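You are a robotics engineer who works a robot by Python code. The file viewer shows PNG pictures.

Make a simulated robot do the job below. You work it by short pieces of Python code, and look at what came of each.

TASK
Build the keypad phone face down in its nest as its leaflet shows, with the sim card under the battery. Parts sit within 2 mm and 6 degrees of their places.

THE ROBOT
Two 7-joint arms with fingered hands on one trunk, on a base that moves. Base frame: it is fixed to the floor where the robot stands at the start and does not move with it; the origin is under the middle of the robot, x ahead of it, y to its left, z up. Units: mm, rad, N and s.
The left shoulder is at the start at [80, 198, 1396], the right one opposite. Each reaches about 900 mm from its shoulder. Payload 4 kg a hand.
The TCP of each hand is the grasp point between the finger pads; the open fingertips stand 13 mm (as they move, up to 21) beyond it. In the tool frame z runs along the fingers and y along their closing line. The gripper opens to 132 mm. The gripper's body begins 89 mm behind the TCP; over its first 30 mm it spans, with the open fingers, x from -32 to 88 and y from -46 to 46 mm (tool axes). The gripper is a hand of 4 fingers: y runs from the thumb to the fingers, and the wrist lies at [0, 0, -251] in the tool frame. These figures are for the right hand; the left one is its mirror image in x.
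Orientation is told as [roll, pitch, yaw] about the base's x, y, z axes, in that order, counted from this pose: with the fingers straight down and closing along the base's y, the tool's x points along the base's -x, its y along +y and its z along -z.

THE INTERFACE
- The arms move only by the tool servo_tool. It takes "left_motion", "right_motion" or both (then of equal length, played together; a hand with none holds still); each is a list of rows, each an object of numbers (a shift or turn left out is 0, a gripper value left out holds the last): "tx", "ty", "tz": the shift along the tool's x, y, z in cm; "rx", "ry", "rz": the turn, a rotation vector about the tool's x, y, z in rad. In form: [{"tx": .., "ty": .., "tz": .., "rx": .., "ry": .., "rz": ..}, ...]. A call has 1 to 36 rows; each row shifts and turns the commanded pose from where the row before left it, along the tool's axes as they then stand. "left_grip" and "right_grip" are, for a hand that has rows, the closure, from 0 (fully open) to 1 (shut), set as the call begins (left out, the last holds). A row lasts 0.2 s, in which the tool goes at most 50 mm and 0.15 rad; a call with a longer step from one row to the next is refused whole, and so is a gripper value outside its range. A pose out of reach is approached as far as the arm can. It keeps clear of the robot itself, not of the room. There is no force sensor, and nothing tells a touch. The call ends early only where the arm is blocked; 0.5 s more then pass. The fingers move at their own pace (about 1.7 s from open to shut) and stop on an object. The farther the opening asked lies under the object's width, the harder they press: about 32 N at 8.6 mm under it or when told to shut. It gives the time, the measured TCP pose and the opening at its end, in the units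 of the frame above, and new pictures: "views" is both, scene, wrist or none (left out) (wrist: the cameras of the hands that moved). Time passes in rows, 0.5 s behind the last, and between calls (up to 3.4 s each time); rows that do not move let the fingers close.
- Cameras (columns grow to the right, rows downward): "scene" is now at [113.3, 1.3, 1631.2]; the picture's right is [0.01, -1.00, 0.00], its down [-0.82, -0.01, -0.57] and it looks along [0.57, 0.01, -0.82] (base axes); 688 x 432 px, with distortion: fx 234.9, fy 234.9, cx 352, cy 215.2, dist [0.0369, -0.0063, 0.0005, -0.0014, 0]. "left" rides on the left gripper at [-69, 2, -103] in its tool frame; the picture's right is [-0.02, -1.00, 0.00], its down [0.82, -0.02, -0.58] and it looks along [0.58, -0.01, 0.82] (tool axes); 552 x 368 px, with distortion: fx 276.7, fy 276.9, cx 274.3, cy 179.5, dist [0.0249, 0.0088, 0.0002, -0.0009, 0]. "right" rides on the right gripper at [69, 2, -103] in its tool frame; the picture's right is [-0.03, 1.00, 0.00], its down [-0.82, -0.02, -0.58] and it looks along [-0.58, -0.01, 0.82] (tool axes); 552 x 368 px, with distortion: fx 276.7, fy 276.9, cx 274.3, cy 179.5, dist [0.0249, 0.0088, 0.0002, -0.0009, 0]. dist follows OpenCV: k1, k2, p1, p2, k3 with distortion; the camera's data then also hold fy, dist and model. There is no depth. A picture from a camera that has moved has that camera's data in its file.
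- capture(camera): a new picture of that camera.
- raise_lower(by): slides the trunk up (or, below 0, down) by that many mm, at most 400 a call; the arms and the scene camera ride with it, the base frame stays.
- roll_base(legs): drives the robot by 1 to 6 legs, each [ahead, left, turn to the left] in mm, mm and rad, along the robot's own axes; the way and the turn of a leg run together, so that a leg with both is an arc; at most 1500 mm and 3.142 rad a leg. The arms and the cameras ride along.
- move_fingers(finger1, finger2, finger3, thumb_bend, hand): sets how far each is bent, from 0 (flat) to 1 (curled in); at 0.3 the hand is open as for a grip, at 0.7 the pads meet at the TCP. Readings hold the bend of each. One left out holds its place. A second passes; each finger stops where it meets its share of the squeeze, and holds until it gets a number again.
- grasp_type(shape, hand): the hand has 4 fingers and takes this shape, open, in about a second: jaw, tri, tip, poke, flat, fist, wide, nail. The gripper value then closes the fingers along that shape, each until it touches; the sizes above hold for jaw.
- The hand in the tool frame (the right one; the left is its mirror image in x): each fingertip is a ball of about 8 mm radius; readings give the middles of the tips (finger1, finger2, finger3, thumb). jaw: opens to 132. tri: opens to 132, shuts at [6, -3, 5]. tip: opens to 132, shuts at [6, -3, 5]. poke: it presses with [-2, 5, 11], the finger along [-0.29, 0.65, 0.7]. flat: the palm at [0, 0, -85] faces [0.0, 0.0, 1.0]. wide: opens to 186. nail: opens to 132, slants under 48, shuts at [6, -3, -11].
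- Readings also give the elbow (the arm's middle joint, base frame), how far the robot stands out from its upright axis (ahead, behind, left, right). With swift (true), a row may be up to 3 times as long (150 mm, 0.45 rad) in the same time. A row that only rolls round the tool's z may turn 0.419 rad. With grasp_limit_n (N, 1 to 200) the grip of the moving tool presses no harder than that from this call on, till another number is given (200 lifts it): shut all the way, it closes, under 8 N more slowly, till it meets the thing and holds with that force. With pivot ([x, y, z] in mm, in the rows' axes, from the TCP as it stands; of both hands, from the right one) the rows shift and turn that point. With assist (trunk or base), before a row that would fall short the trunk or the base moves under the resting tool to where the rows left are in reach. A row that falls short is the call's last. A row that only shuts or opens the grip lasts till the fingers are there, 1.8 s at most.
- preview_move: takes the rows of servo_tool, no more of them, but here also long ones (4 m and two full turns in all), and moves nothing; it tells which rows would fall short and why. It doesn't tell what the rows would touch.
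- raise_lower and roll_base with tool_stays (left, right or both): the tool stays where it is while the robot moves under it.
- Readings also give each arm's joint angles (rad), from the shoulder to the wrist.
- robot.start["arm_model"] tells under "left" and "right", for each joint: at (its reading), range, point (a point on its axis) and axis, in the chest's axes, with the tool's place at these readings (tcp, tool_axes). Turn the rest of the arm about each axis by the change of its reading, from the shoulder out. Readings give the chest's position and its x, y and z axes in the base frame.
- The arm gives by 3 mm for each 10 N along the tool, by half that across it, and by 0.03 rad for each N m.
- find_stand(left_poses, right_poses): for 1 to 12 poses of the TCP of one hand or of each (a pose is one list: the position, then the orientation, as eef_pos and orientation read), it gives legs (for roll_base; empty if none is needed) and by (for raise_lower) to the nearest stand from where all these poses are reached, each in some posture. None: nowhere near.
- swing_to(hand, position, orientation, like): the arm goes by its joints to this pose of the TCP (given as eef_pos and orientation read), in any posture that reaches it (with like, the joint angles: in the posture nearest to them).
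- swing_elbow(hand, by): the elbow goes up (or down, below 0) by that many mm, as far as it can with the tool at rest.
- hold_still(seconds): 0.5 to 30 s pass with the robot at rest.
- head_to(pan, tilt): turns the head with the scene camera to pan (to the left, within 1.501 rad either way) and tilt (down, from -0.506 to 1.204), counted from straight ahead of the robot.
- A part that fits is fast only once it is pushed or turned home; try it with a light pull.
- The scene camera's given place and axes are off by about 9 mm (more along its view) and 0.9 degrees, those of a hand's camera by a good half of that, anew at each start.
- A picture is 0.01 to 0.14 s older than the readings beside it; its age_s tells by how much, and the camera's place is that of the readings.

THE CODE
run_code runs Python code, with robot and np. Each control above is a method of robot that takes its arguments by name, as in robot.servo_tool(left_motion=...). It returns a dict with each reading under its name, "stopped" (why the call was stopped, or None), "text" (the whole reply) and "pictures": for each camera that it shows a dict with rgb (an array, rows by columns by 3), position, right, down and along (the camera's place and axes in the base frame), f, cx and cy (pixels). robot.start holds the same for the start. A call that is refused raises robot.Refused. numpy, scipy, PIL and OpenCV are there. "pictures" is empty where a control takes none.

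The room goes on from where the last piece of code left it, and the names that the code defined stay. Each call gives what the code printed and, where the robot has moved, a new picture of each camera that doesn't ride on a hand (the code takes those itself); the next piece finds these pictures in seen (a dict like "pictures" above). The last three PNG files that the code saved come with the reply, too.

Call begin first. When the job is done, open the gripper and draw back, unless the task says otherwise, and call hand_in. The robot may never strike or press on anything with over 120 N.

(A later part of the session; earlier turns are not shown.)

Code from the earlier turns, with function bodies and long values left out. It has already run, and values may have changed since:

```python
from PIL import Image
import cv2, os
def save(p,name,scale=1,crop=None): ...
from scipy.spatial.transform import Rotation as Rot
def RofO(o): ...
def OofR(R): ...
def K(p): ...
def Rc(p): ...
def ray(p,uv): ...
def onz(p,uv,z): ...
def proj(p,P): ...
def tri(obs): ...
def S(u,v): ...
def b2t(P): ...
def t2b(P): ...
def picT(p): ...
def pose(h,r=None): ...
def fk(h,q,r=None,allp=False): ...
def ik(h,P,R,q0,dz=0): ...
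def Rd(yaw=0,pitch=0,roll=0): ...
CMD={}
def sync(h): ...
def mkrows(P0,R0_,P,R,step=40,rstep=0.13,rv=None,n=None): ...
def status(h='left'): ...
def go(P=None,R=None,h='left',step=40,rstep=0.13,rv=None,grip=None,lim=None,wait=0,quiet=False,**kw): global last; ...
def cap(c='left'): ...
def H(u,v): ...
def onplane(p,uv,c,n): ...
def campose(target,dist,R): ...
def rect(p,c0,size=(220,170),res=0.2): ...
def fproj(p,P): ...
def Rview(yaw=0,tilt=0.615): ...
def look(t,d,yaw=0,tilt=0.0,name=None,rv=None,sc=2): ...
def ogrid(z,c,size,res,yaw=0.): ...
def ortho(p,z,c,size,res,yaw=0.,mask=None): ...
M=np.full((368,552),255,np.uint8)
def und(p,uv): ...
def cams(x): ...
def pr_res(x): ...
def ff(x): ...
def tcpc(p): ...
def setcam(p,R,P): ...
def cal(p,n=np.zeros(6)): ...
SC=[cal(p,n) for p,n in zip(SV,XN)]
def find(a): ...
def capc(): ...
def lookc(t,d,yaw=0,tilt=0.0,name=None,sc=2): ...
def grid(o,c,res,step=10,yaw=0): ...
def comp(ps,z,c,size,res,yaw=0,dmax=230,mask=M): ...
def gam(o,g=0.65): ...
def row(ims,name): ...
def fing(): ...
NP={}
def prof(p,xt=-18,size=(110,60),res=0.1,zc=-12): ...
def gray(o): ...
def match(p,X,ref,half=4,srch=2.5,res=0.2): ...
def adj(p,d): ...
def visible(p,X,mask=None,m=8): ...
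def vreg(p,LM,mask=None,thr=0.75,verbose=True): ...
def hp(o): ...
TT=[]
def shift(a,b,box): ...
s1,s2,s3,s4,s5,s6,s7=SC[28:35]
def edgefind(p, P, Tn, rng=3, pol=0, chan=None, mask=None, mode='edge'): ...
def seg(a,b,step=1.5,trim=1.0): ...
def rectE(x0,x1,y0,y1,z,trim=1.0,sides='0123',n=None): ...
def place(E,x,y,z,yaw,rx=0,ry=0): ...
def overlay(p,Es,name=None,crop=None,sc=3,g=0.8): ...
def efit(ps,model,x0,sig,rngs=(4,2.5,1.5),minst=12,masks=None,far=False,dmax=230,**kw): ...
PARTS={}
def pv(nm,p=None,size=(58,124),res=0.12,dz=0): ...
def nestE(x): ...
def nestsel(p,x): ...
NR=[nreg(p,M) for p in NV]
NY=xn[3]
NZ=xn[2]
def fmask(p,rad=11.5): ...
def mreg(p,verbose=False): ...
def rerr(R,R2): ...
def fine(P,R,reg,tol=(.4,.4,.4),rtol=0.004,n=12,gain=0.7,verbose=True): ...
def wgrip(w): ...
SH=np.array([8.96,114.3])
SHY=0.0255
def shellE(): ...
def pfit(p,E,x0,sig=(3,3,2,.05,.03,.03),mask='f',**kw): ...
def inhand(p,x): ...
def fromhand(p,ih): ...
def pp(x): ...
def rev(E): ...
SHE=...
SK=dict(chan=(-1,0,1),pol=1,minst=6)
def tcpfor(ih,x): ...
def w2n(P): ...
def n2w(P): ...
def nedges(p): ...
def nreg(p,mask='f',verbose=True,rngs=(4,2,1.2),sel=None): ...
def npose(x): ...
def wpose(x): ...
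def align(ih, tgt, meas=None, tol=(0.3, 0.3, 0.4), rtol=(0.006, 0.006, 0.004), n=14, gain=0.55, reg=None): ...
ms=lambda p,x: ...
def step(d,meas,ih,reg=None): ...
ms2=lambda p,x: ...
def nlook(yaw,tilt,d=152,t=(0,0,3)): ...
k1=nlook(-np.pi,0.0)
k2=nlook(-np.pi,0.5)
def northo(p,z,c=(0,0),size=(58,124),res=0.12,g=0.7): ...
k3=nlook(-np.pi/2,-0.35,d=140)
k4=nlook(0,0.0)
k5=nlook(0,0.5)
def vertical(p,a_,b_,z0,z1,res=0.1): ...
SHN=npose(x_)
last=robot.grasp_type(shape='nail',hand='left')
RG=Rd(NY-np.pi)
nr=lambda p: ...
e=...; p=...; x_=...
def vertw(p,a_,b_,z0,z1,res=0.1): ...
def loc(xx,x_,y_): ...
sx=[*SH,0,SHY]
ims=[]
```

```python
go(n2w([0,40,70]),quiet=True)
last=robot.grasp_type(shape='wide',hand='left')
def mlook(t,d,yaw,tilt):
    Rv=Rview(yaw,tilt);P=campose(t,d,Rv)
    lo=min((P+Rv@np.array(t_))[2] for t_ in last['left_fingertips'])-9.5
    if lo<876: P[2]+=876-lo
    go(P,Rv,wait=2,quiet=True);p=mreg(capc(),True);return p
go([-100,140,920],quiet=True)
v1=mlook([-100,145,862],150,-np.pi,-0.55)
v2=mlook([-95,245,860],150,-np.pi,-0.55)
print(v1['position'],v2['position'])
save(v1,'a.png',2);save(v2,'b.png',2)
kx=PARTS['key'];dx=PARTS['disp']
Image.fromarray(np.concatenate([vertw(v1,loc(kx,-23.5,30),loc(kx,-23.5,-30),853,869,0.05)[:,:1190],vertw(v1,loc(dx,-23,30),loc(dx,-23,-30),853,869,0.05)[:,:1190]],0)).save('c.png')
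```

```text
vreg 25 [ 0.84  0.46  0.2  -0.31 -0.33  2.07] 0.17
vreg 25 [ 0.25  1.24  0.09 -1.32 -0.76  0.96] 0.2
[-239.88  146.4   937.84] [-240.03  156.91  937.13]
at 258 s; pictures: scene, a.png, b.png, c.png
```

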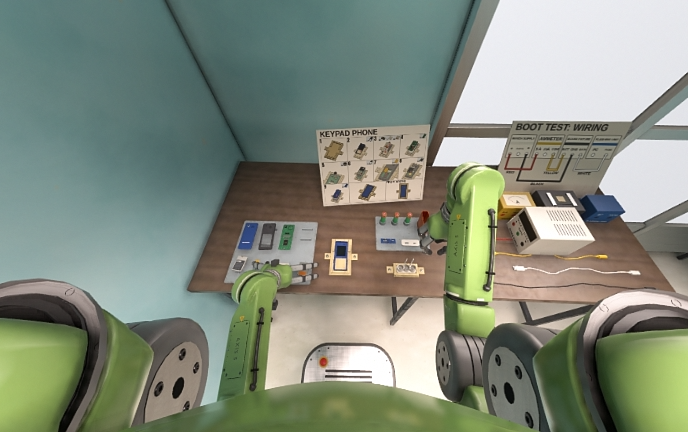

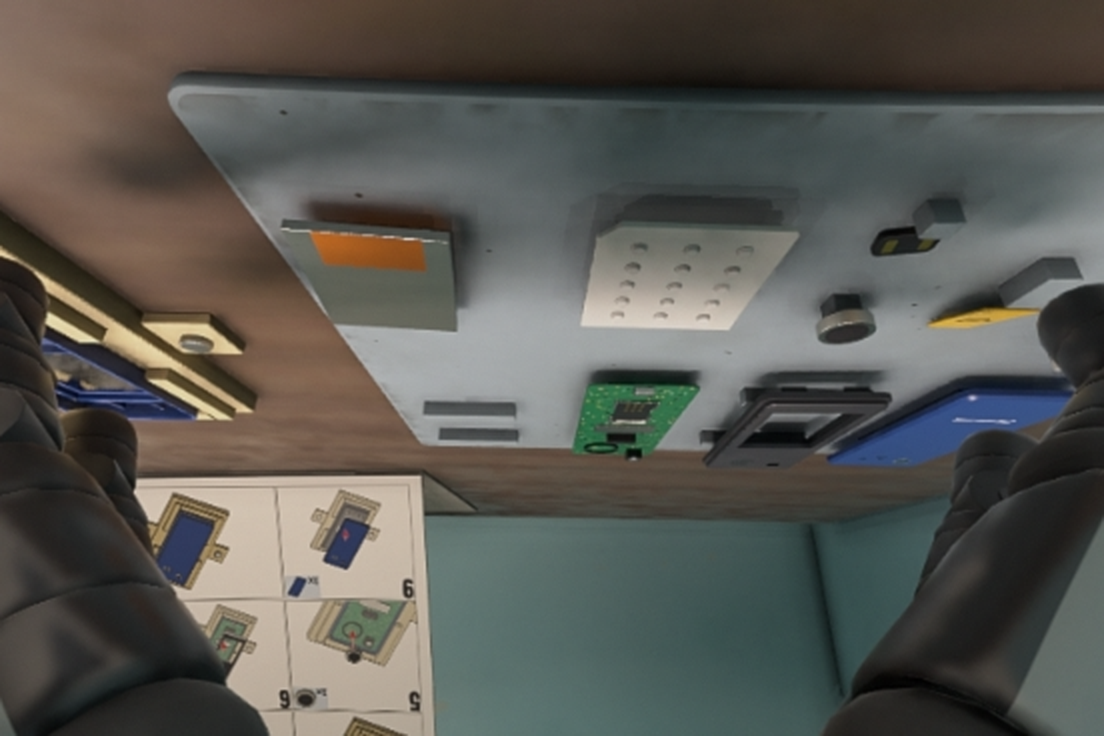

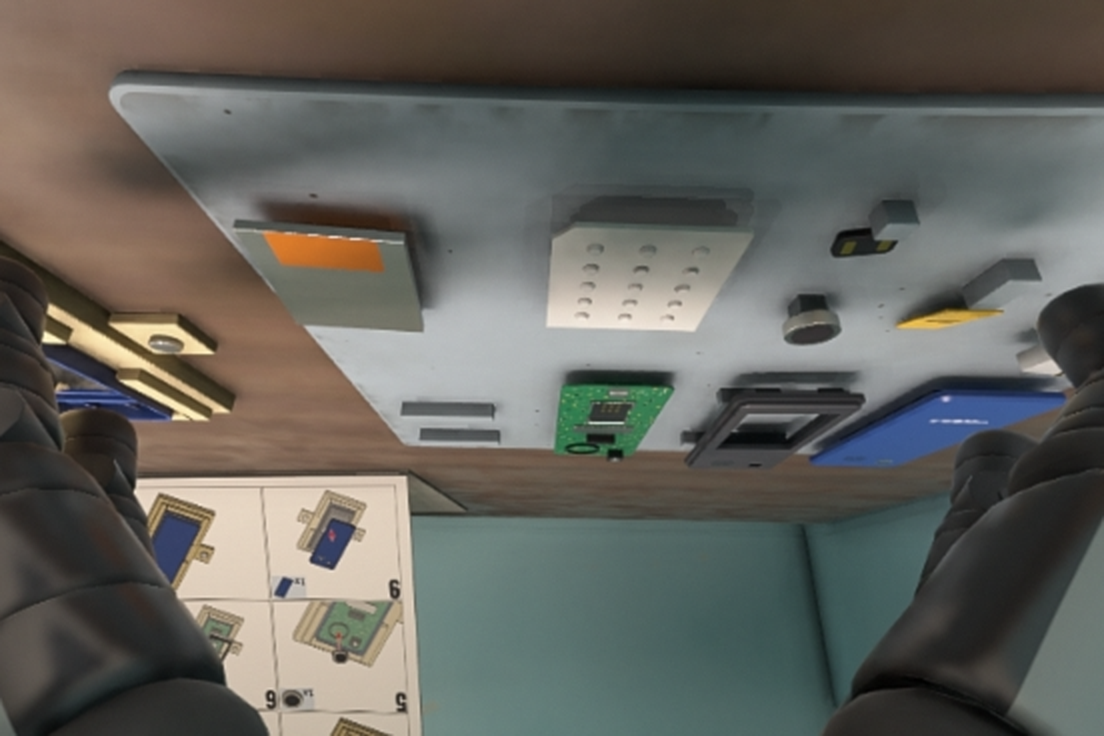

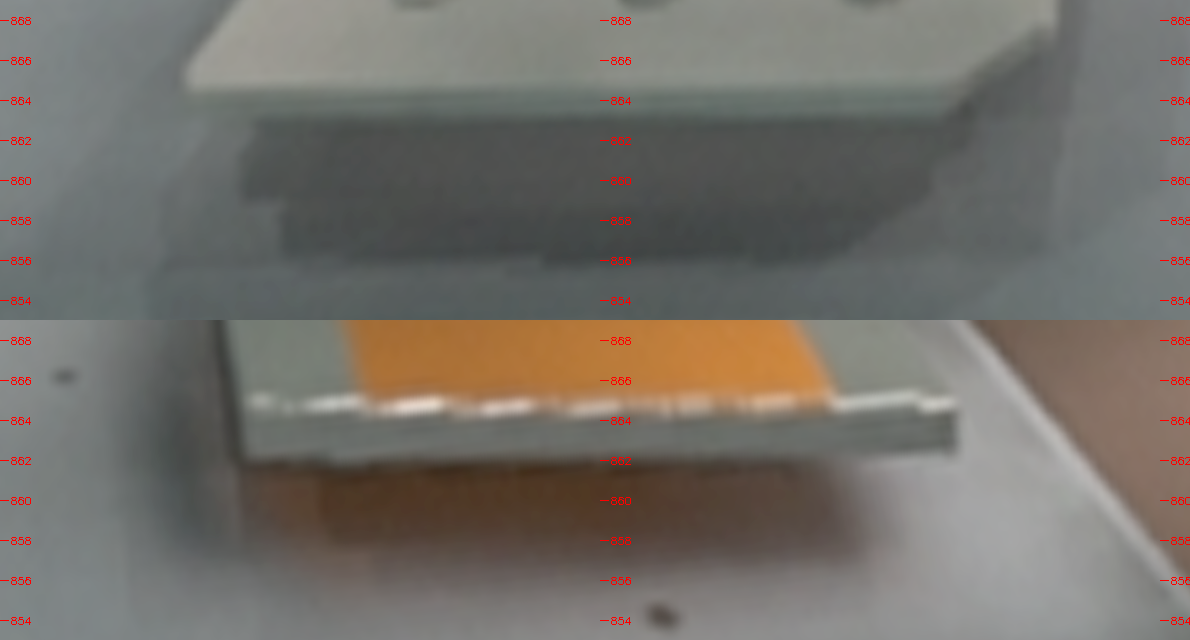

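```python
print(last['text'][-500:]);status();sync('left')
_go=go
def go(P=None,R=None,h='left',**kw):
    r_=_go(P,R,h=h,**kw)
    if np.linalg.norm(pose(h)[0]-CMD[h][0])>9:
        status(h);sync(h);raise RuntimeError('fell short: '+r_['text'][:200])
    return r_
go([-110,170,920],Rd(-np.pi))
def ballE(p,c,r=8,a0=-50,a1=75):
    P,R=p['T'];C=P+R@np.array(c);d=C-p['position'];D=np.linalg.norm(d);d/=D
    e1=-np.sign(c[1])*R[:,1];e1=e1-d*(e1@d);e1/=np.linalg.norm(e1);e2=np.cross(d,e1);e2*=np.sign(e2@R[:,0])
    an=np.radians(np.linspace(a0,a1,14))[:,None];rr=r*np.sqrt(1-r*r/D/D)
    return np.c_[C-d*r*r/D+rr*(np.cos(an)*e1+np.sin(an)*e2),-np.sin(an)*e1+np.cos(an)*e2]
for nm,q in [(g,NP[g]) for g in (0.65,0.7,0.8,0.9)]+[('tt',TT[0])]:
    t=np.array(q['tips']);hy=abs(t[:,1]).mean()
    mod=lambda x:np.vstack([ballE(q,[x[0]+sx_*18,x[1]+sy_*x[3+(sx_>0)],x[2]],x[5],-35,70) for sx_ in(-1,1) for sy_ in(-1,1)])
    x_,e=efit([q],mod,[0,0,-11,hy,hy,8],[3,3,3,1,1,.3],rngs=(4,2.5,1.5),minst=6);print(nm,x_,round(hy,2),round(t[:,2].mean(),2),e)
overlay(q,[mod(x_)],'a',(170,100,380,270),5)
```

```text
[-18.0, -15.1, 5.1], [17.9, -14.0, 4.8]]
right_joint angles: [0.113, -0.812, 1.681, 1.196, 1.827, 2.88, 0.143]
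right_elbow: [189.3, -264.9, 1204.7]
left joints allow a turn about the tool's z of: [1.571, 0.0]
trunk travel left (down, up): [-811.0, 29.0]
robot x, y, heading: [142.4, -42.3, -0.282]
stands out: [446.0, 275.0, 329.0, 291.0]
chest position: [146.4, -43.6, 1397.7]
chest axes: [[0.9596, -0.2813, -0.0007], [0.2813, 0.9596, 0.0001], [0.0007, -0.0003, 1.0]]
head pan, tilt: [0.014, 0.969]
left P=[-125.65  157.03  886.4 ] rpy=[0.001, 0.551, 3.139] w=184.5 err=[ -5.46 -88.48   0.89] rerr=[-0.001, -0.001, -0.003] q=[0.11, -0.934, 0.737, 1.799, 0.414, -1.239, -1.365] stop=None
left P=[-108.67  170.76  919.7 ] rpy=[-0.003, -0.002, 3.139] w=184.5 err=[ 1.33  0.76 -0.3 ] rerr=[0.003, 0.002, -0.003] q=[0.096, -0.635, 1.171, 1.267, 0.815, -2.265, -0.855] stop=None
0.65 [ -1.25  -0.37 -12.82  30.14  30.56   7.75] 30.65 -10.78 (56, 0.16)
0.7 [ -1.3   -0.24 -12.94  27.34  27.44   7.67] 28.13 -10.68 (56, 0.16)
0.8 [ -0.59  -0.6  -12.16  20.97  20.57   7.51] 21.22 -10.55 (56, 0.2)
0.9 [ -1.08  -0.29 -12.98  13.56  13.84   7.34] 14.1 -11.05 (53, 0.13)
tt [ -1.36  -0.42 -12.7   20.98  21.27   7.75] 21.35 -10.55 (47, 0.18)
at 259 s; pictures: scene, a.png
```

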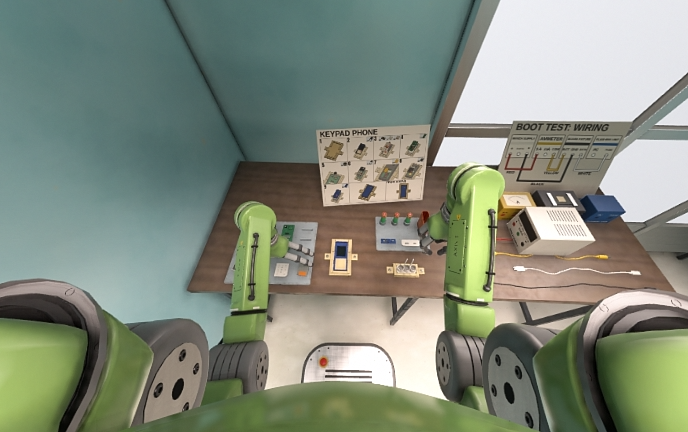

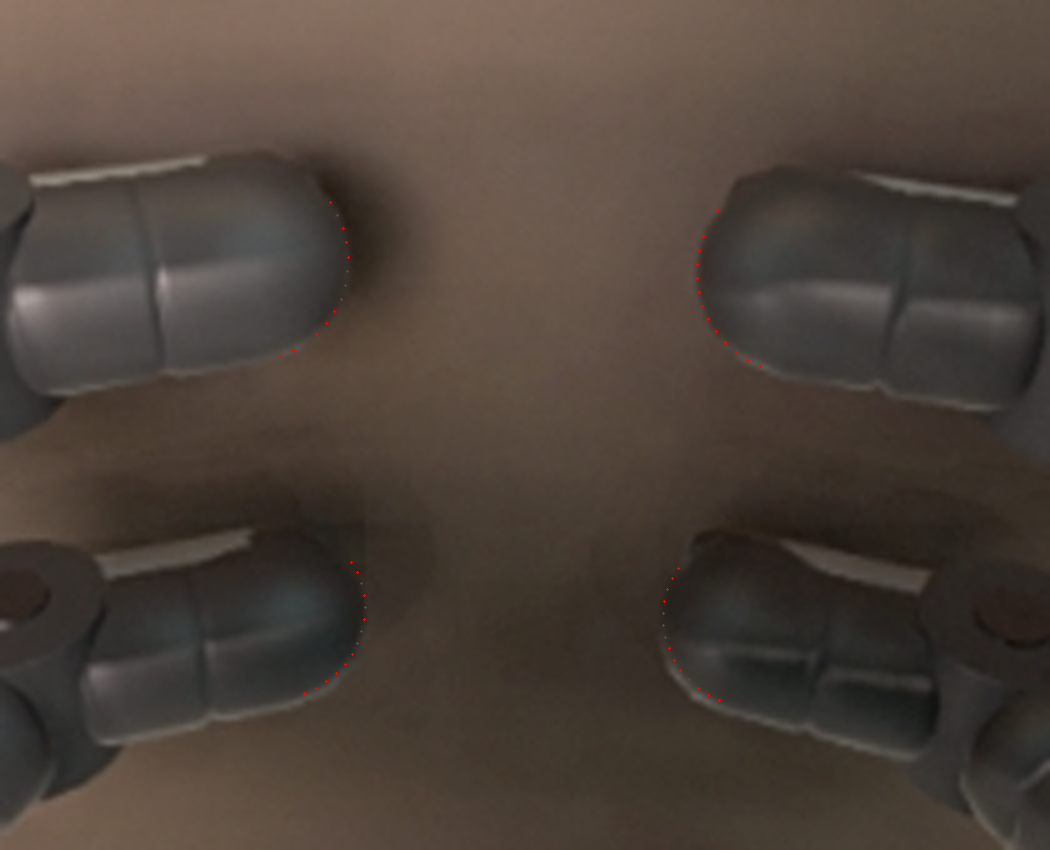

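```python
NEAR=np.array([-18.9,-0.35,-3.6]);FAR=np.array([17.1,-0.35,-3.6]);MID=(NEAR+FAR)/2
def fine(P,R,reg,tol=(.5,.5,.35),rtol=0.008,n=14,gain=0.5,verbose=True):
    P=np.array(P,float)
    for i in range(n):
        p=reg(capc());e=P-p['T'][0];w=rerr(R,p['T'][1])
        if verbose: print('  fine',i,e,w*1000)
        if (abs(e)<np.array(tol)).all() and abs(w).max()<rtol: return p
        if i==n-1: break
        g_=np.where(abs(e)>1.6,1.0,gain);dw=w*np.where(abs(w)>0.012,0.8,0.35)*(abs(w)>rtol/2)
        go(CMD['left'][0]+g_*e,Rot.from_rotvec(dw).as_matrix()@CMD['left'][1],wait=1,step=6,quiet=True)
    print('  not converged');return p
kx=PARTS['key'];KEY0=np.array([kx[0],kx[1],864.4,kx[3],0,0])
last=robot.grasp_type(shape='nail',hand='left')
Rg=Rd(-np.pi+kx[3]);Pg=np.array([kx[0],kx[1],862.8])-Rg@MID
go(Pg+[0,0,25],Rg,grip=wgrip(41),wait=8);fing()
p=fine(Pg+[0,0,6],Rg,mreg,tol=(.8,.8,1))
p0=fine(Pg,Rg,mreg,tol=(.7,.6,.3))
KE=np.vstack([rectE(-23.5,23.5,-21.65,21.65,0,sides='12',trim=2),rectE(-18,23.5,-21.65,21.65,0,sides='0',trim=2),rectE(-23.5,23.5,-16,21.65,0,sides='3',trim=2)])
x_,e=pfit(p0,KE,KEY0,minst=8,pol=-1,chan=(1,0,0));print(pp(x_),e,pp(KEY0))
overlay(p0,[place(KE,*x_)],'a',(150,70,400,290),4)
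```

```text
left P=[-115.48  179.26  884.1 ] rpy=[-0.002, 0.0, 3.124] w=40.8 err=[ 3.06  0.46 -0.1 ] rerr=[0.002, -0.0, 0.006] q=[0.124, -0.611, 1.058, 1.276, 0.738, -2.14, -0.979] stop=None
nail 40.8 [0.62, 0.62, 0.62, 0.45] [[-18.2, 28.7, -10.4], [17.6, 27.8, -11.3], [17.5, -28.4, -11.0], [-18.0, -29.6, -10.5]]
  fine 0 [ -2.43   0.21 -18.46] [-2.03 -1.88 -6.05]
  fine 1 [ 0.61 -1.15  0.15] [-1.68 -2.46 -6.14]
  fine 2 [ 0.3  -0.2  -0.04] [-3.76 -3.56  3.23]
  fine 0 [ 0.38 -0.17 -6.08] [-3.4  -3.45  2.97]
  fine 1 [ 0.65 -0.12  0.75] [-2.   -4.68  4.12]
  fine 2 [ 0.35 -0.19  0.33] [-2.58 -3.27  3.79]
  fine 3 [ 0.27 -0.22 -0.02] [-2.01 -2.29  3.66]
xyz=[-119.54  179.28  864.65] yaw,rx,ry(mrad)=[-25.65  -1.69  -3.73] (85, 0.06) xyz=[-119.43  179.18  864.4 ] yaw,rx,ry(mrad)=[-23.39   0.     0.  ]
at 266 s; pictures: scene, a.png
```

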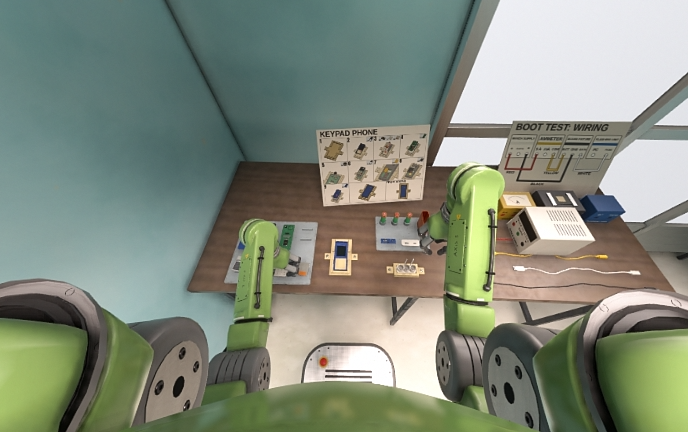

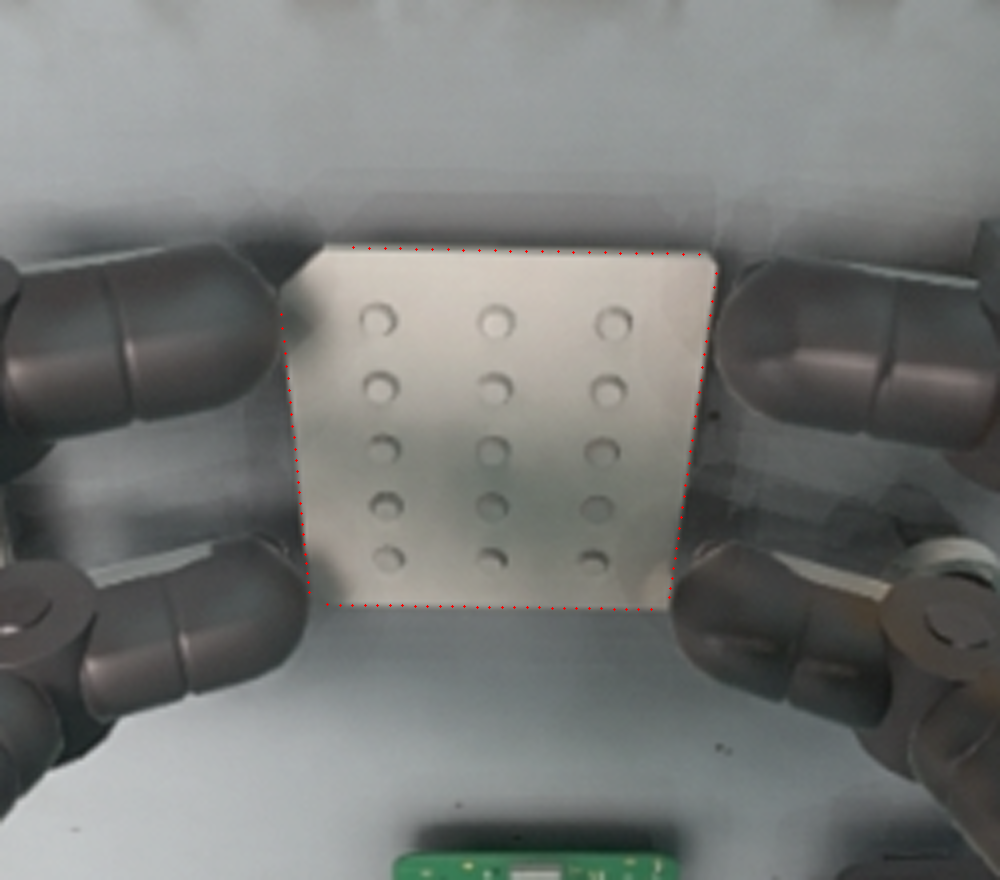

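```python
p0=fine(Pg+[1.2,0,0],Rg,mreg,tol=(.7,.6,.3))
KK=dict(minst=8,pol=-1,chan=(1,0,0))
go(grip=1,lim=5,wait=6,quiet=True);fing()
p1=mreg(capc());x_,e=pfit(p1,KE,KEY0,**KK);print(pp(x_),e,p1['T'][0]);ih=inhand(p1,x_);print(ih[0])
go(CMD['left'][0]+[0,0,20],step=5,wait=1,quiet=True);fing()
p2=mreg(capc());x_,e=pfit(p2,KE,fromhand(p2,ih),**KK);print(pp(x_),e,p2['T'][0]);ih=inhand(p2,x_);print(ih[0])
cr=(150,70,400,290)
row([overlay(p1,[],crop=cr,sc=2.8),overlay(p2,[place(KE,*x_)],crop=cr,sc=2.8)],'a')
```

```text
fine 0 [ 1.46 -0.19 -0.  ] [-1.99 -2.25  3.47]
  fine 1 [ 1.47 -0.18  0.05] [-1.89 -2.47  3.48]
  fine 2 [ 0.77 -0.2   0.16] [-2.15 -3.16  3.96]
  fine 3 [-1.37 -0.19  0.36] [-3.12 -3.28  3.47]
  fine 4 [-0.62 -0.19 -2.04] [-3.95 -3.38  3.59]
  fine 5 [ 0.17 -0.11  1.85] [-2.77  3.14  4.76]
  fine 6 [-0.26 -0.18 -0.48] [-3.02  4.41  4.27]
  fine 7 [ 0.08 -0.13  0.17] [-3.32  2.86 -4.79]
nail 36.8 [0.63, 0.64, 0.63, 0.47] [[-17.5, 25.7, -10.7], [18.7, 26.6, -10.9], [18.1, -25.5, -10.6], [-17.7, -27.1, -11.0]]
xyz=[-119.41  179.06  864.78] yaw,rx,ry(mrad)=[-8.39 -1.82  0.92] (70, 0.06) [-117.12  178.67  860.05]
[-2.29 -0.36 -4.73]
nail 36.8 [0.63, 0.64, 0.63, 0.47] [[-17.5, 25.7, -10.7], [18.7, 26.6, -10.9], [18.1, -25.5, -10.6], [-17.7, -27.1, -11.0]]
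xyz=[-120.6   179.38  883.78] yaw,rx,ry(mrad)=[ -8.41 -10.08  -6.2 ] (64, 0.07) [-118.36  178.98  879.41]
[-2.24 -0.36 -4.38]
at 274 s; pictures: scene, a.png
```

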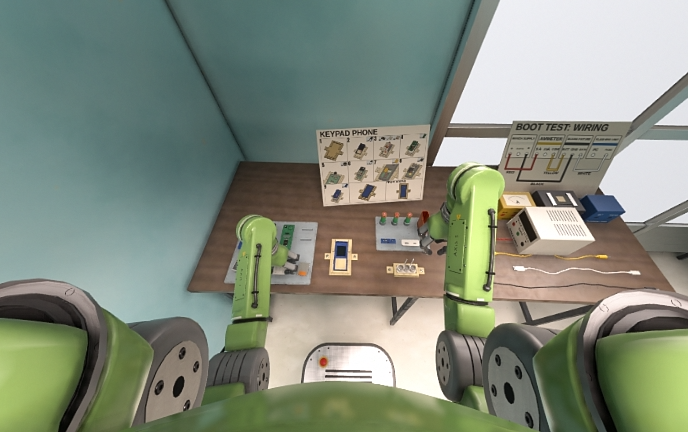

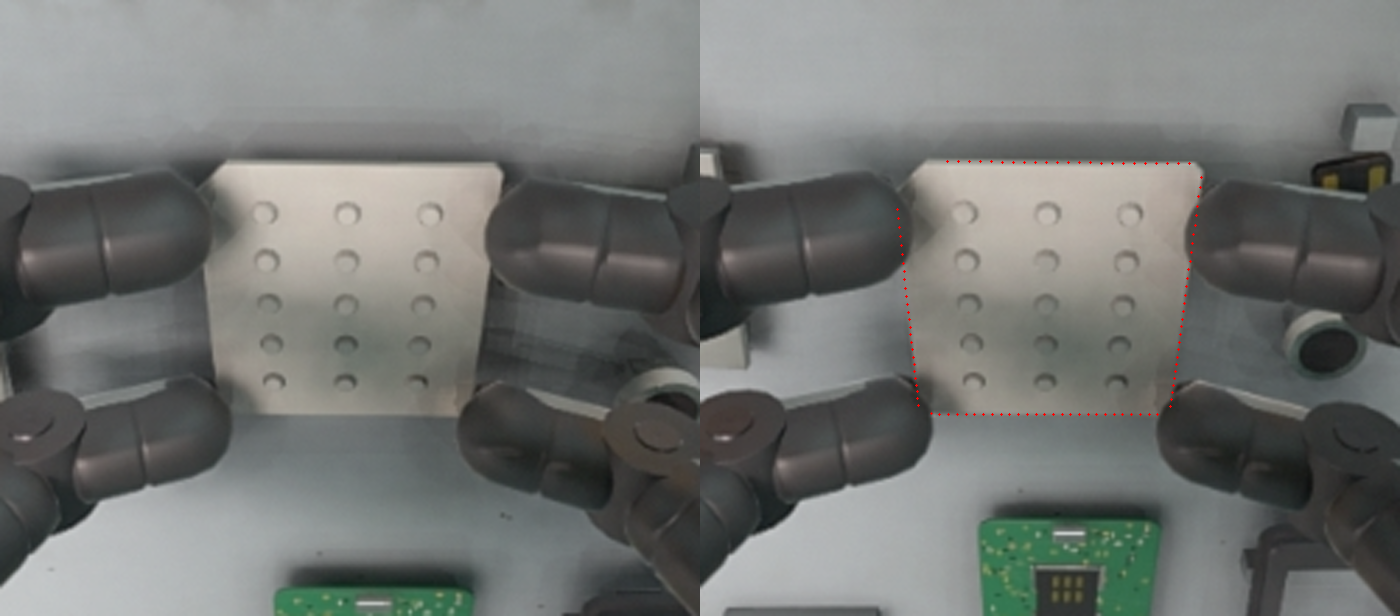

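```python
ih=(np.array([-2.2,-0.36,-4.35]),inhand(p2,[0,0,0,-0.0084,-0.003,-0.002])[1]);pk=p2
KT=np.array([-29.4,0.15,10.2,-0.003,0,0])
P,R=tcpfor(ih,wpose(KT))
go(P+[0,0,22],R,step=25,quiet=True);go(P+[0,0,6],R,step=6,wait=2)
p=nreg(capc());x0=fromhand(p,ih)
KK2=dict(minst=8,pol=-1,chan=(1,0,0),rngs=(2,1.5,1))
x_,e=pfit(p,KE,x0,**KK2);print(pp(npose(x_)),e,'pred',pp(npose(x0)))
x2,e=pfit(p,SHE,wpose([0,0,1.2,-.003,0,0]),**SK);print('shell',pp(npose(x2)),e)
overlay(p,[place(KE,*x0),p['nE']],'a',(130,20,420,310),3.5)
```

```text
left P=[-87.86 -23.82 869.9 ] rpy=[-0.009, -0.002, 3.122] w=36.7 err=[ 2.19  0.34 -1.04] rerr=[0.004, 0.002, -0.002] q=[-0.452, -0.363, 1.011, 1.018, 0.681, -2.051, -0.454] stop=None
nreg 113 [-0.91 -0.18  0.1   0.18  1.13  0.38] 0.09 sd [0.08 0.13 0.1 ]
xyz=[-26.97  -0.4   14.8 ] yaw,rx,ry(mrad)=[ 0.97 11.89 -5.8 ] (71, 0.06) pred xyz=[-27.06  -0.38  14.77] yaw,rx,ry(mrad)=[-2.95  3.47 -2.28]
shell xyz=[-1.16  0.06  1.55] yaw,rx,ry(mrad)=[-1.6  -2.98  4.76] (127, 0.22)
at 277 s; pictures: scene, a.png
```

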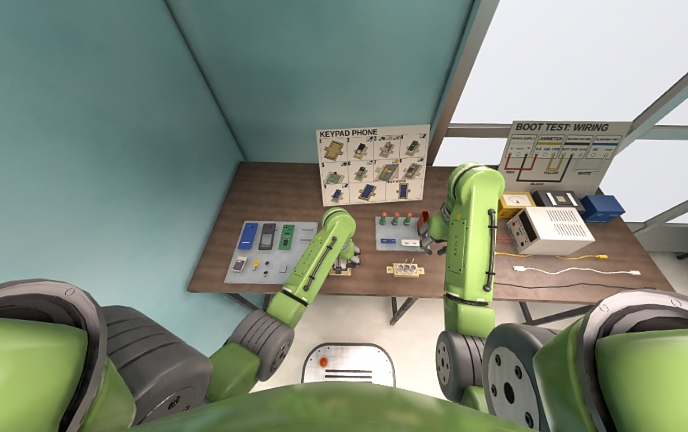

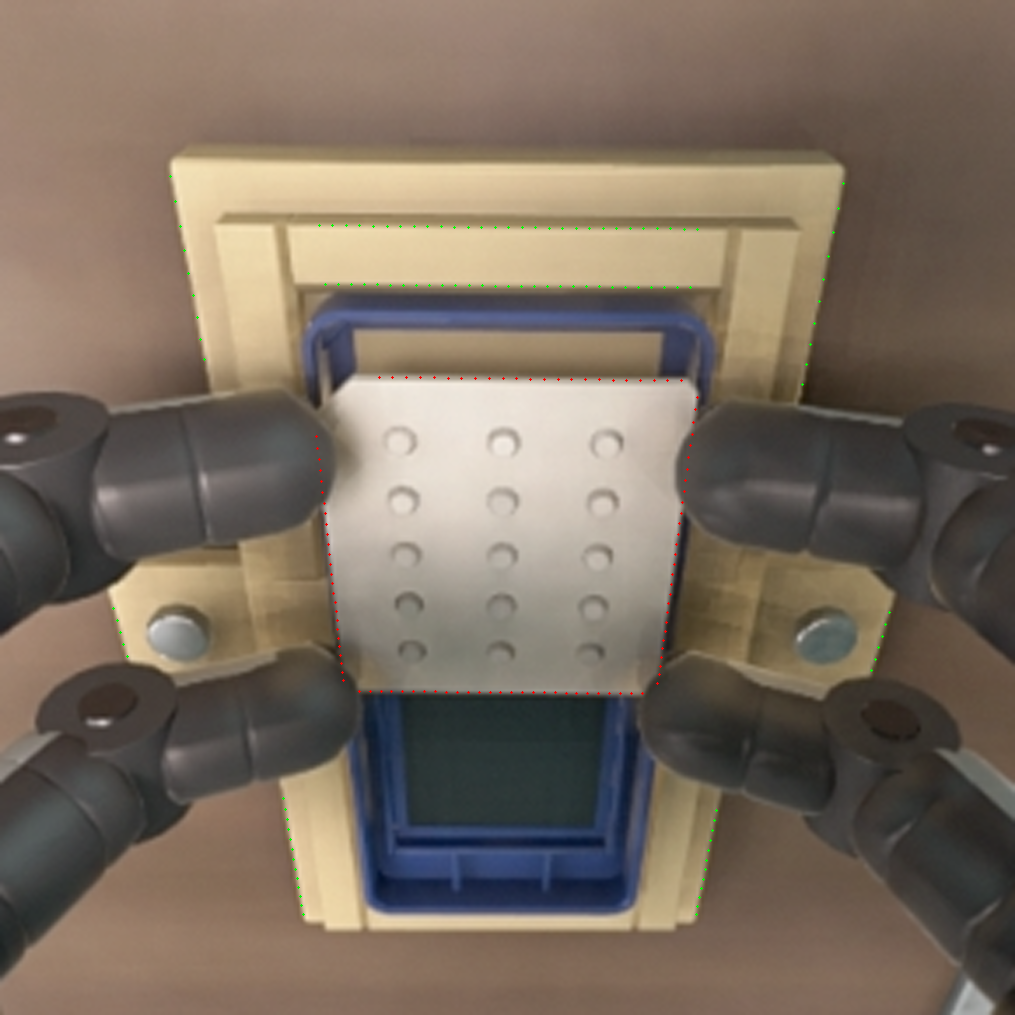

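```python
def align(ih,tgt,meas=None,tol=(.3,.3,.5),rtol=(.012,.012,.007),n=25,gain=0.45,reg=None,verbose=True):
    reg=reg or (lambda p:nreg(p,verbose=False));good=0
    for i in range(n):
        p=reg(capc());x_=fromhand(p,ih)
        if meas is not None: x_=meas(p,x_)
        e=wpose(tgt)-x_;w=np.array([e[4],e[5],(e[3]+np.pi)%(2*np.pi)-np.pi])
        if verbose: print('  al',i,pp(npose(x_)),'cmdz %.1f tcpz %.1f'%(CMD['left'][0][2]-NZ,p['T'][0][2]-NZ))
        if (abs(e[:3])<np.array(tol)).all() and (abs(w)<np.array(rtol)).all():
            good+=1
            if good==2: return p,x_,True
            go(wait=2,quiet=True);continue
        good=0
        if i==n-1: break
        g_=np.where(abs(e[:3])>1.6,0.9,gain)*(abs(e[:3])>0.5*np.array(tol));dw=w*np.where(abs(w)>0.014,0.8,0.3)*(abs(w)>0.7*np.array(rtol))
        dR=Rot.from_rotvec(dw).as_matrix();arm=p['T'][0]-x_[:3]
        go(CMD['left'][0]+g_*e[:3]+dR@arm-arm,dR@CMD['left'][1],wait=1,step=4,quiet=True)
    print('  not converged');return p,x_,False
mk=lambda p,x:pfit(p,KE,x,sig=(.5,.5,.05,.01,.002,.002),**KK2)[0]
p,x_,ok=align(ih,KT,mk,tol=(.3,.25,.55))
overlay(p,[place(KE,*x_),p['nE']],'a',(130,20,420,310),3.5)
```

```text
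al 0 xyz=[-26.98  -0.36  14.79] yaw,rx,ry(mrad)=[-2.89  4.32 -5.01] cmdz 11.8 tcpz 10.4
  al 1 xyz=[-28.89   0.96  10.42] yaw,rx,ry(mrad)=[-3.28  2.78  0.88] cmdz 7.7 tcpz 6.1
  al 2 xyz=[-30.2    0.26  10.42] yaw,rx,ry(mrad)=[-1.27  3.56 -1.23] cmdz 7.7 tcpz 6.0
  al 3 xyz=[-30.16  -0.34  10.84] yaw,rx,ry(mrad)=[-3.85  2.76 -0.94] cmdz 7.7 tcpz 6.5
  al 4 xyz=[-29.41  -0.15  10.58] yaw,rx,ry(mrad)=[-5.49  5.16  0.47] cmdz 7.4 tcpz 6.2
  al 5 xyz=[-29.47  -0.17  10.55] yaw,rx,ry(mrad)=[-5.86  5.25  0.38] cmdz 7.3 tcpz 6.2
  al 6 xyz=[-29.52   0.6    9.93] yaw,rx,ry(mrad)=[-2.6   5.21 -1.27] cmdz 7.1 tcpz 5.6
  al 7 xyz=[-29.6    0.25  10.44] yaw,rx,ry(mrad)=[-4.16  5.2  -1.56] cmdz 7.1 tcpz 6.1
  al 8 xyz=[-29.64   0.27  10.38] yaw,rx,ry(mrad)=[-3.05  5.44 -1.43] cmdz 7.1 tcpz 6.0
at 282 s; pictures: scene, a.png
```

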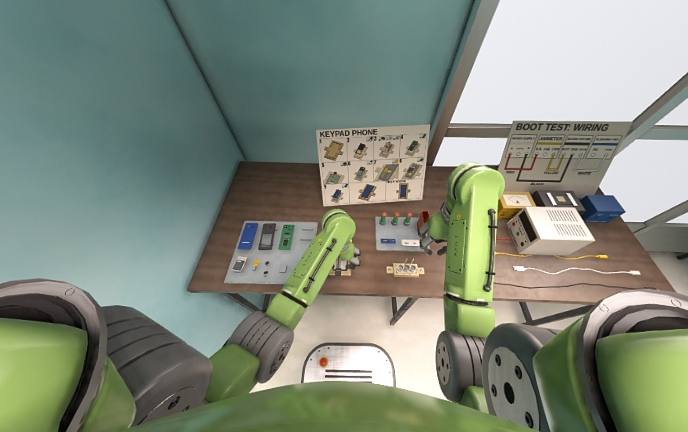

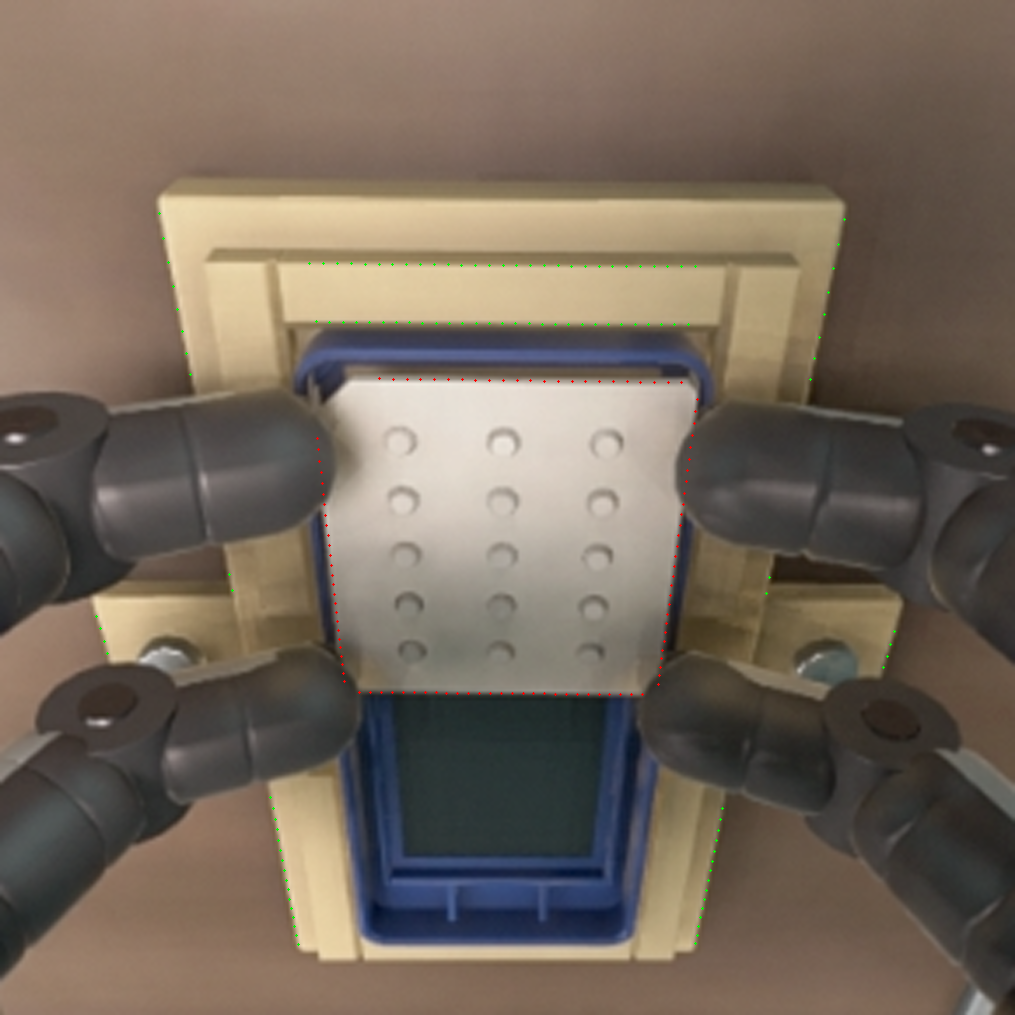

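```python
go(grip=wgrip(42),wait=3,quiet=True);fing()
p=nreg(capc())
x_,e=pfit(p,KE,wpose([-29.4,0.15,3.8,-.003,0,0]),**KK);print(pp(npose(x_)),e)
overlay(p,[place(KE,*x_)],'a',(130,20,420,310),3.5)
```

```text
nail 41.1 [0.61, 0.61, 0.62, 0.44] [[-18.2, 29.3, -10.2], [18.9, 29.4, -11.1], [17.9, -28.4, -11.2], [-18.3, -29.3, -11.0]]
nreg 121 [ 0.8  -1.28 -0.48 -0.33  0.71  1.85] 0.11 sd [0.07 0.13 0.1 ]
xyz=[-28.93   0.48   3.17] yaw,rx,ry(mrad)=[-2.74  0.3  11.02] (105, 0.04)
at 284 s; pictures: scene, a.png
```

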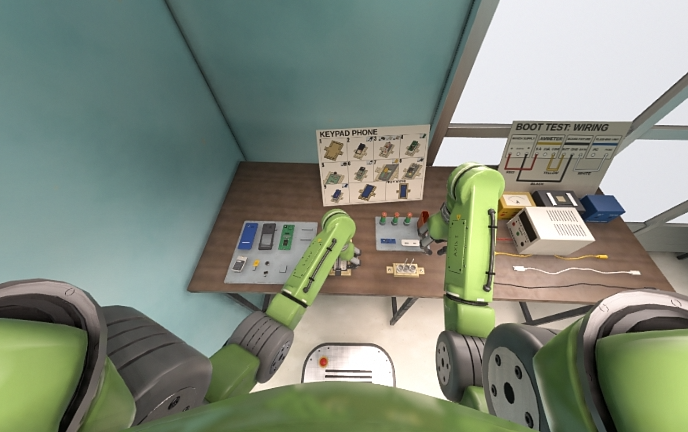

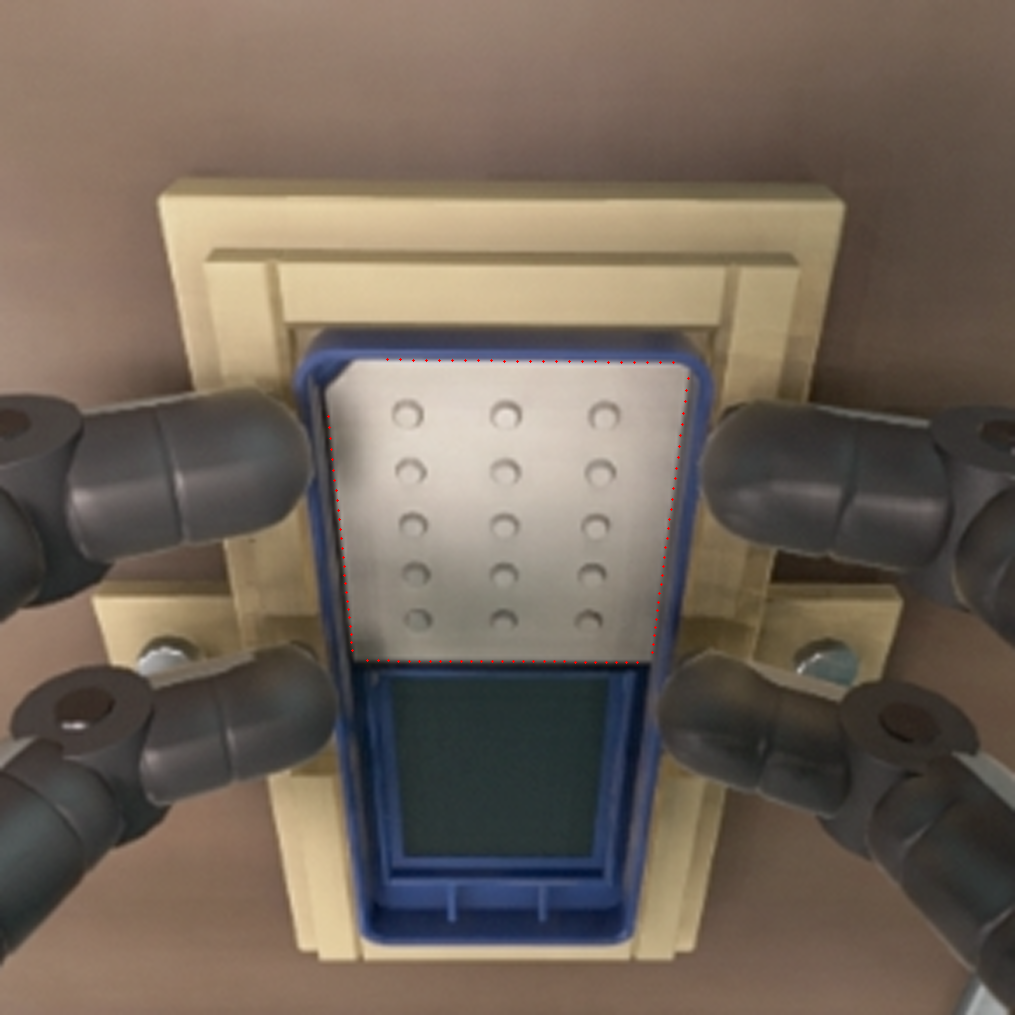

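```python
go(CMD['left'][0]+[0,0,25],step=8,quiet=True)
last=robot.grasp_type(shape='wide',hand='left')
j1=nlook(-np.pi,0.55,150,(-20,0,3));j2=nlook(-np.pi,0.6,148,(45,0,3));j3=nlook(0,0.1,150,(0,0,3))
x_,e=efit([j1,j2,j3],lambda x:place(KE,*x),wpose([-29.4,0.15,3.6,-.003,0,0]),(3,3,2,.05,.03,.03),masks=M,far=True,**KK);print(pp(npose(x_)),e)
def ring(a,b,r,n=6):
    out=[rectE(-a+r,a-r,-b,b,0,sides='02',n=n,trim=0),rectE(-a,a,-b+r,b-r,0,sides='13',n=n,trim=0)];return np.vstack(out)
ev=[s2,s3,s6,SC[2],SC[3],SC[8],SC[12],SC[17]]
EP,e=efit(ev,lambda x:place(ring(x[4]/2,x[5]/2,2.2),*x[:4]),[-127.3,234.3,857.8,0.19,8.5,13.5],[2,2,1,.1,1,1],rngs=(3,2,1.5),masks=M,far=True,pol=1,chan=(.3,.4,.3));print(EP,EP[3],e)
row([grid(gam(ortho(q,EP[2],EP[:2],(36,40),0.06,EP[3]),0.7),EP[:2],0.06,step=5,yaw=1) for q in (s6,s3)],'a')
row([northo(q,z,(47,0),(40,36),0.06) for q,z in((j2,2.1),(j2,5))],'b')
row([northo(j1,3.6),northo(j3,3.6)],'c')
```

```text
nreg 144 [-0.01  0.93  0.08  0.76  1.54  0.12] 0.09 sd [0.14 0.15 0.06]
nreg 133 [-1.24  0.09  0.22  0.48  0.92 -1.48] 0.06 sd [0.14 0.14 0.06]
nreg 173 [ 0.62 -0.21 -1.07  0.43 -1.61  1.29] 0.1 sd [0.11 0.13 0.08]
xyz=[-29.44   0.58   3.99] yaw,rx,ry(mrad)=[ -1.51   0.34 -12.49] (238, 0.07)
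[-128.32  233.9   857.25    0.2     8.66   13.79] 0.2025959573980776 (99, 0.09)
at 294 s; pictures: scene, a.png, b.png, c.png
```

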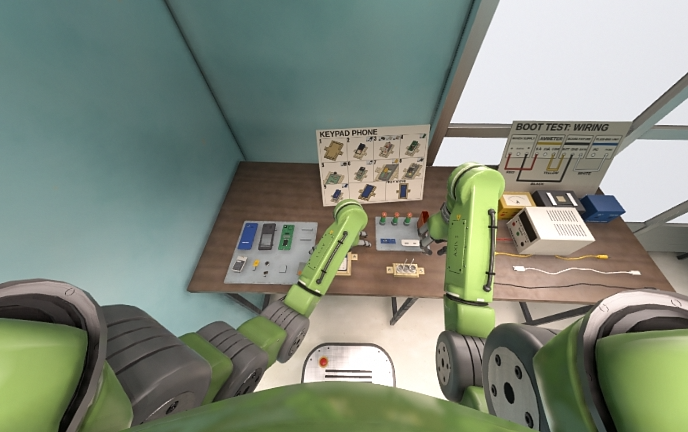

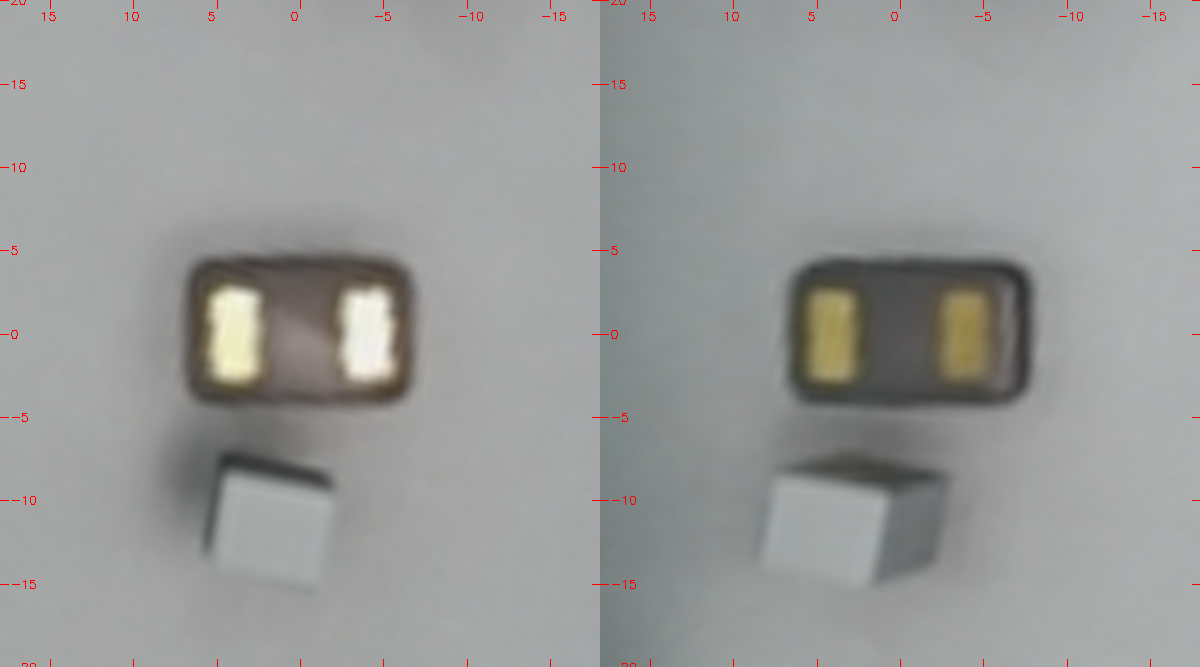

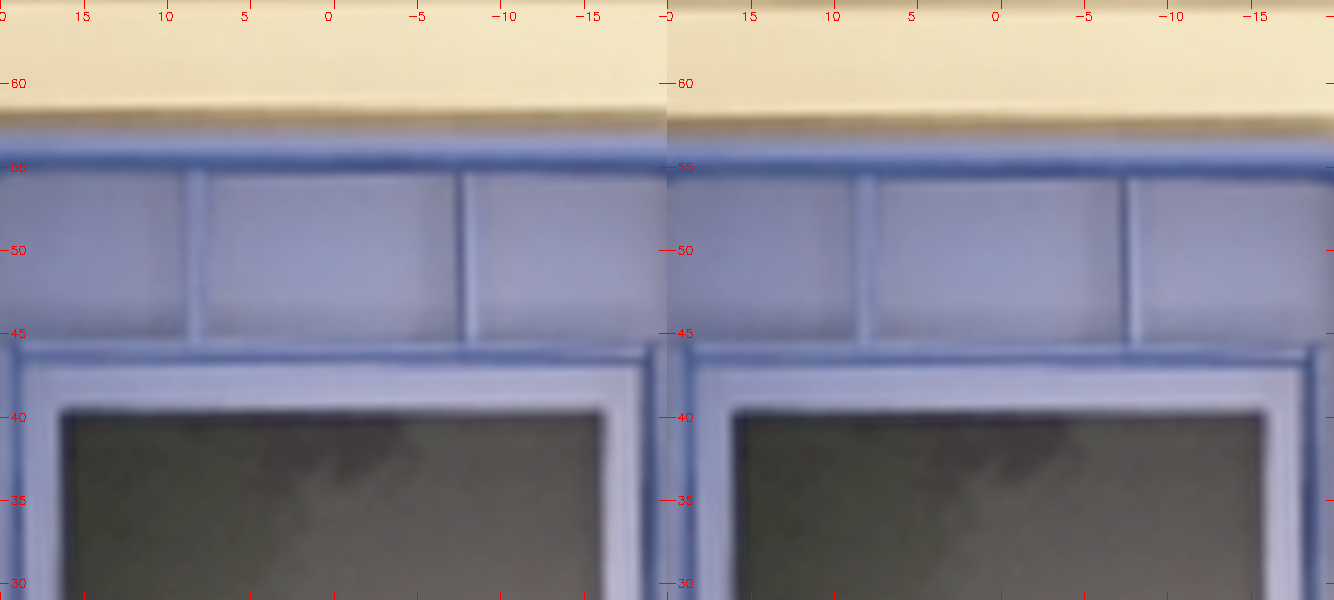

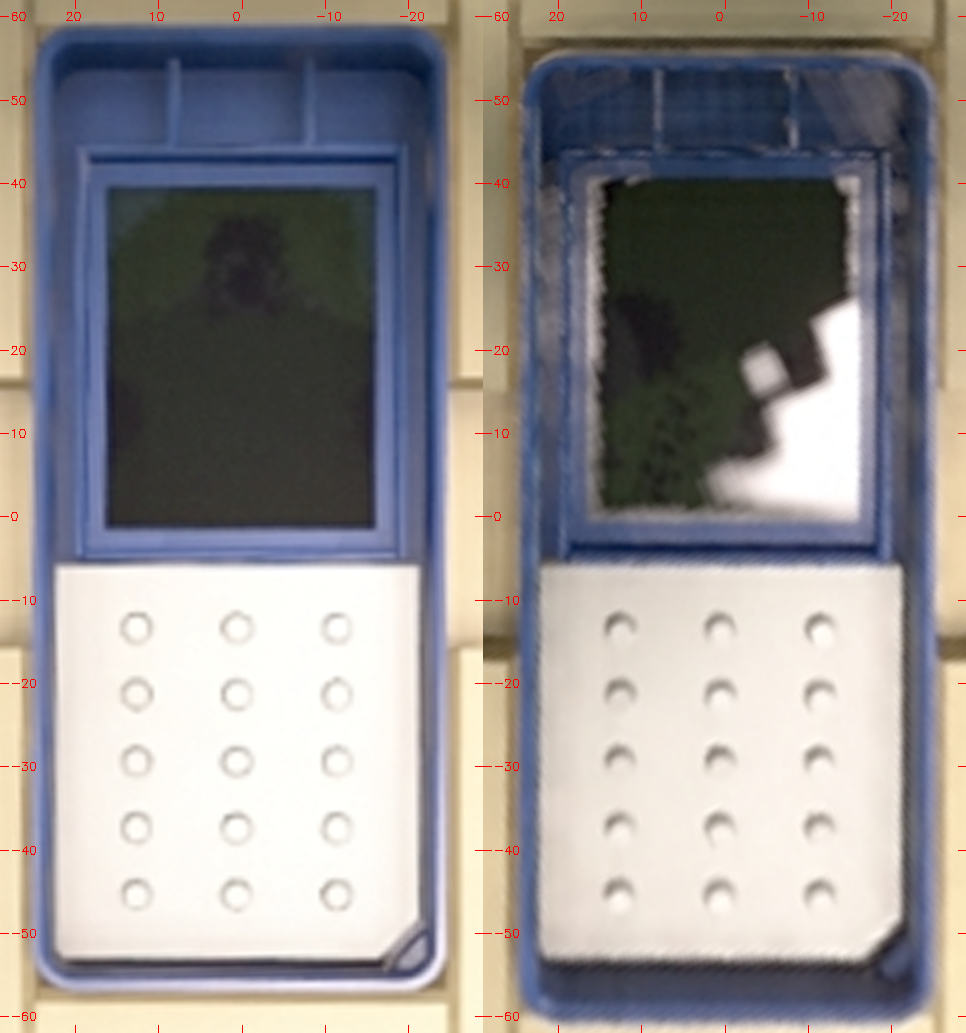

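```python
go(n2w([-20,60,70]),Rd(0),quiet=True)
last=robot.grasp_type(shape='nail',hand='left')
EPX=np.array([EP[0],EP[1],857.3,EP[3],0,0])
Rg=Rd(EP[3]);NEARs=np.array([-18.9,-0.35,-3.9])
Pg=np.r_[loc(EP,-1.5,0),855.5]-Rg@NEARs;print(Pg)
go(Pg+[0,0,50],Rg,grip=wgrip(13),wait=6);go(Pg+[0,0,18],Rg,step=8,wait=2);fing()
p=mreg(capc(),True)
p=fine(Pg+[0,0,9],Rg,mreg,tol=(.7,.7,1));p=mreg(capc(),True)
ER=ring(4.33,6.9,2.2)
overlay(p,[place(ER,*EPX)],'a',None,2)
```

```text
left P=[-103.43   11.92  933.1 ] rpy=[0.101, -0.029, 0.385] w=184.9 err=[-20.94 -24.09   4.01] rerr=[0.105, -0.009, 0.386] q=[-0.436, -0.049, 0.309, 1.751, 1.194, -2.862, -2.642] stop=None
Traceback (most recent call last):
  File "code53", line 2, in <module>
    go(n2w([-20,60,70]),Rd(0),quiet=True)
    ~~^^^^^^^^^^^^^^^^^^^^^^^^^^^^^^^^^^^
  File "code46", line 7, in go
    status(h);sync(h);raise RuntimeError('fell short: '+r_['text'][:200])
                      ^^^^^^^^^^^^^^^^^^^^^^^^^^^^^^^^^^^^^^^^^^^^^^^^^^^
RuntimeError: fell short: clock: 296.0
left_eef_pos: [554.3, -89.0, 933.1]
left_orientation: [0.101, -0.029, 0.095]
left_width: 184.9
left_shape: wide
left_bend: [0.02, 0.03, 0.03, 0.0]
left_fingertips: [[-18.6, 102.0, -13.2],
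at 296 s; pictures: scene
```

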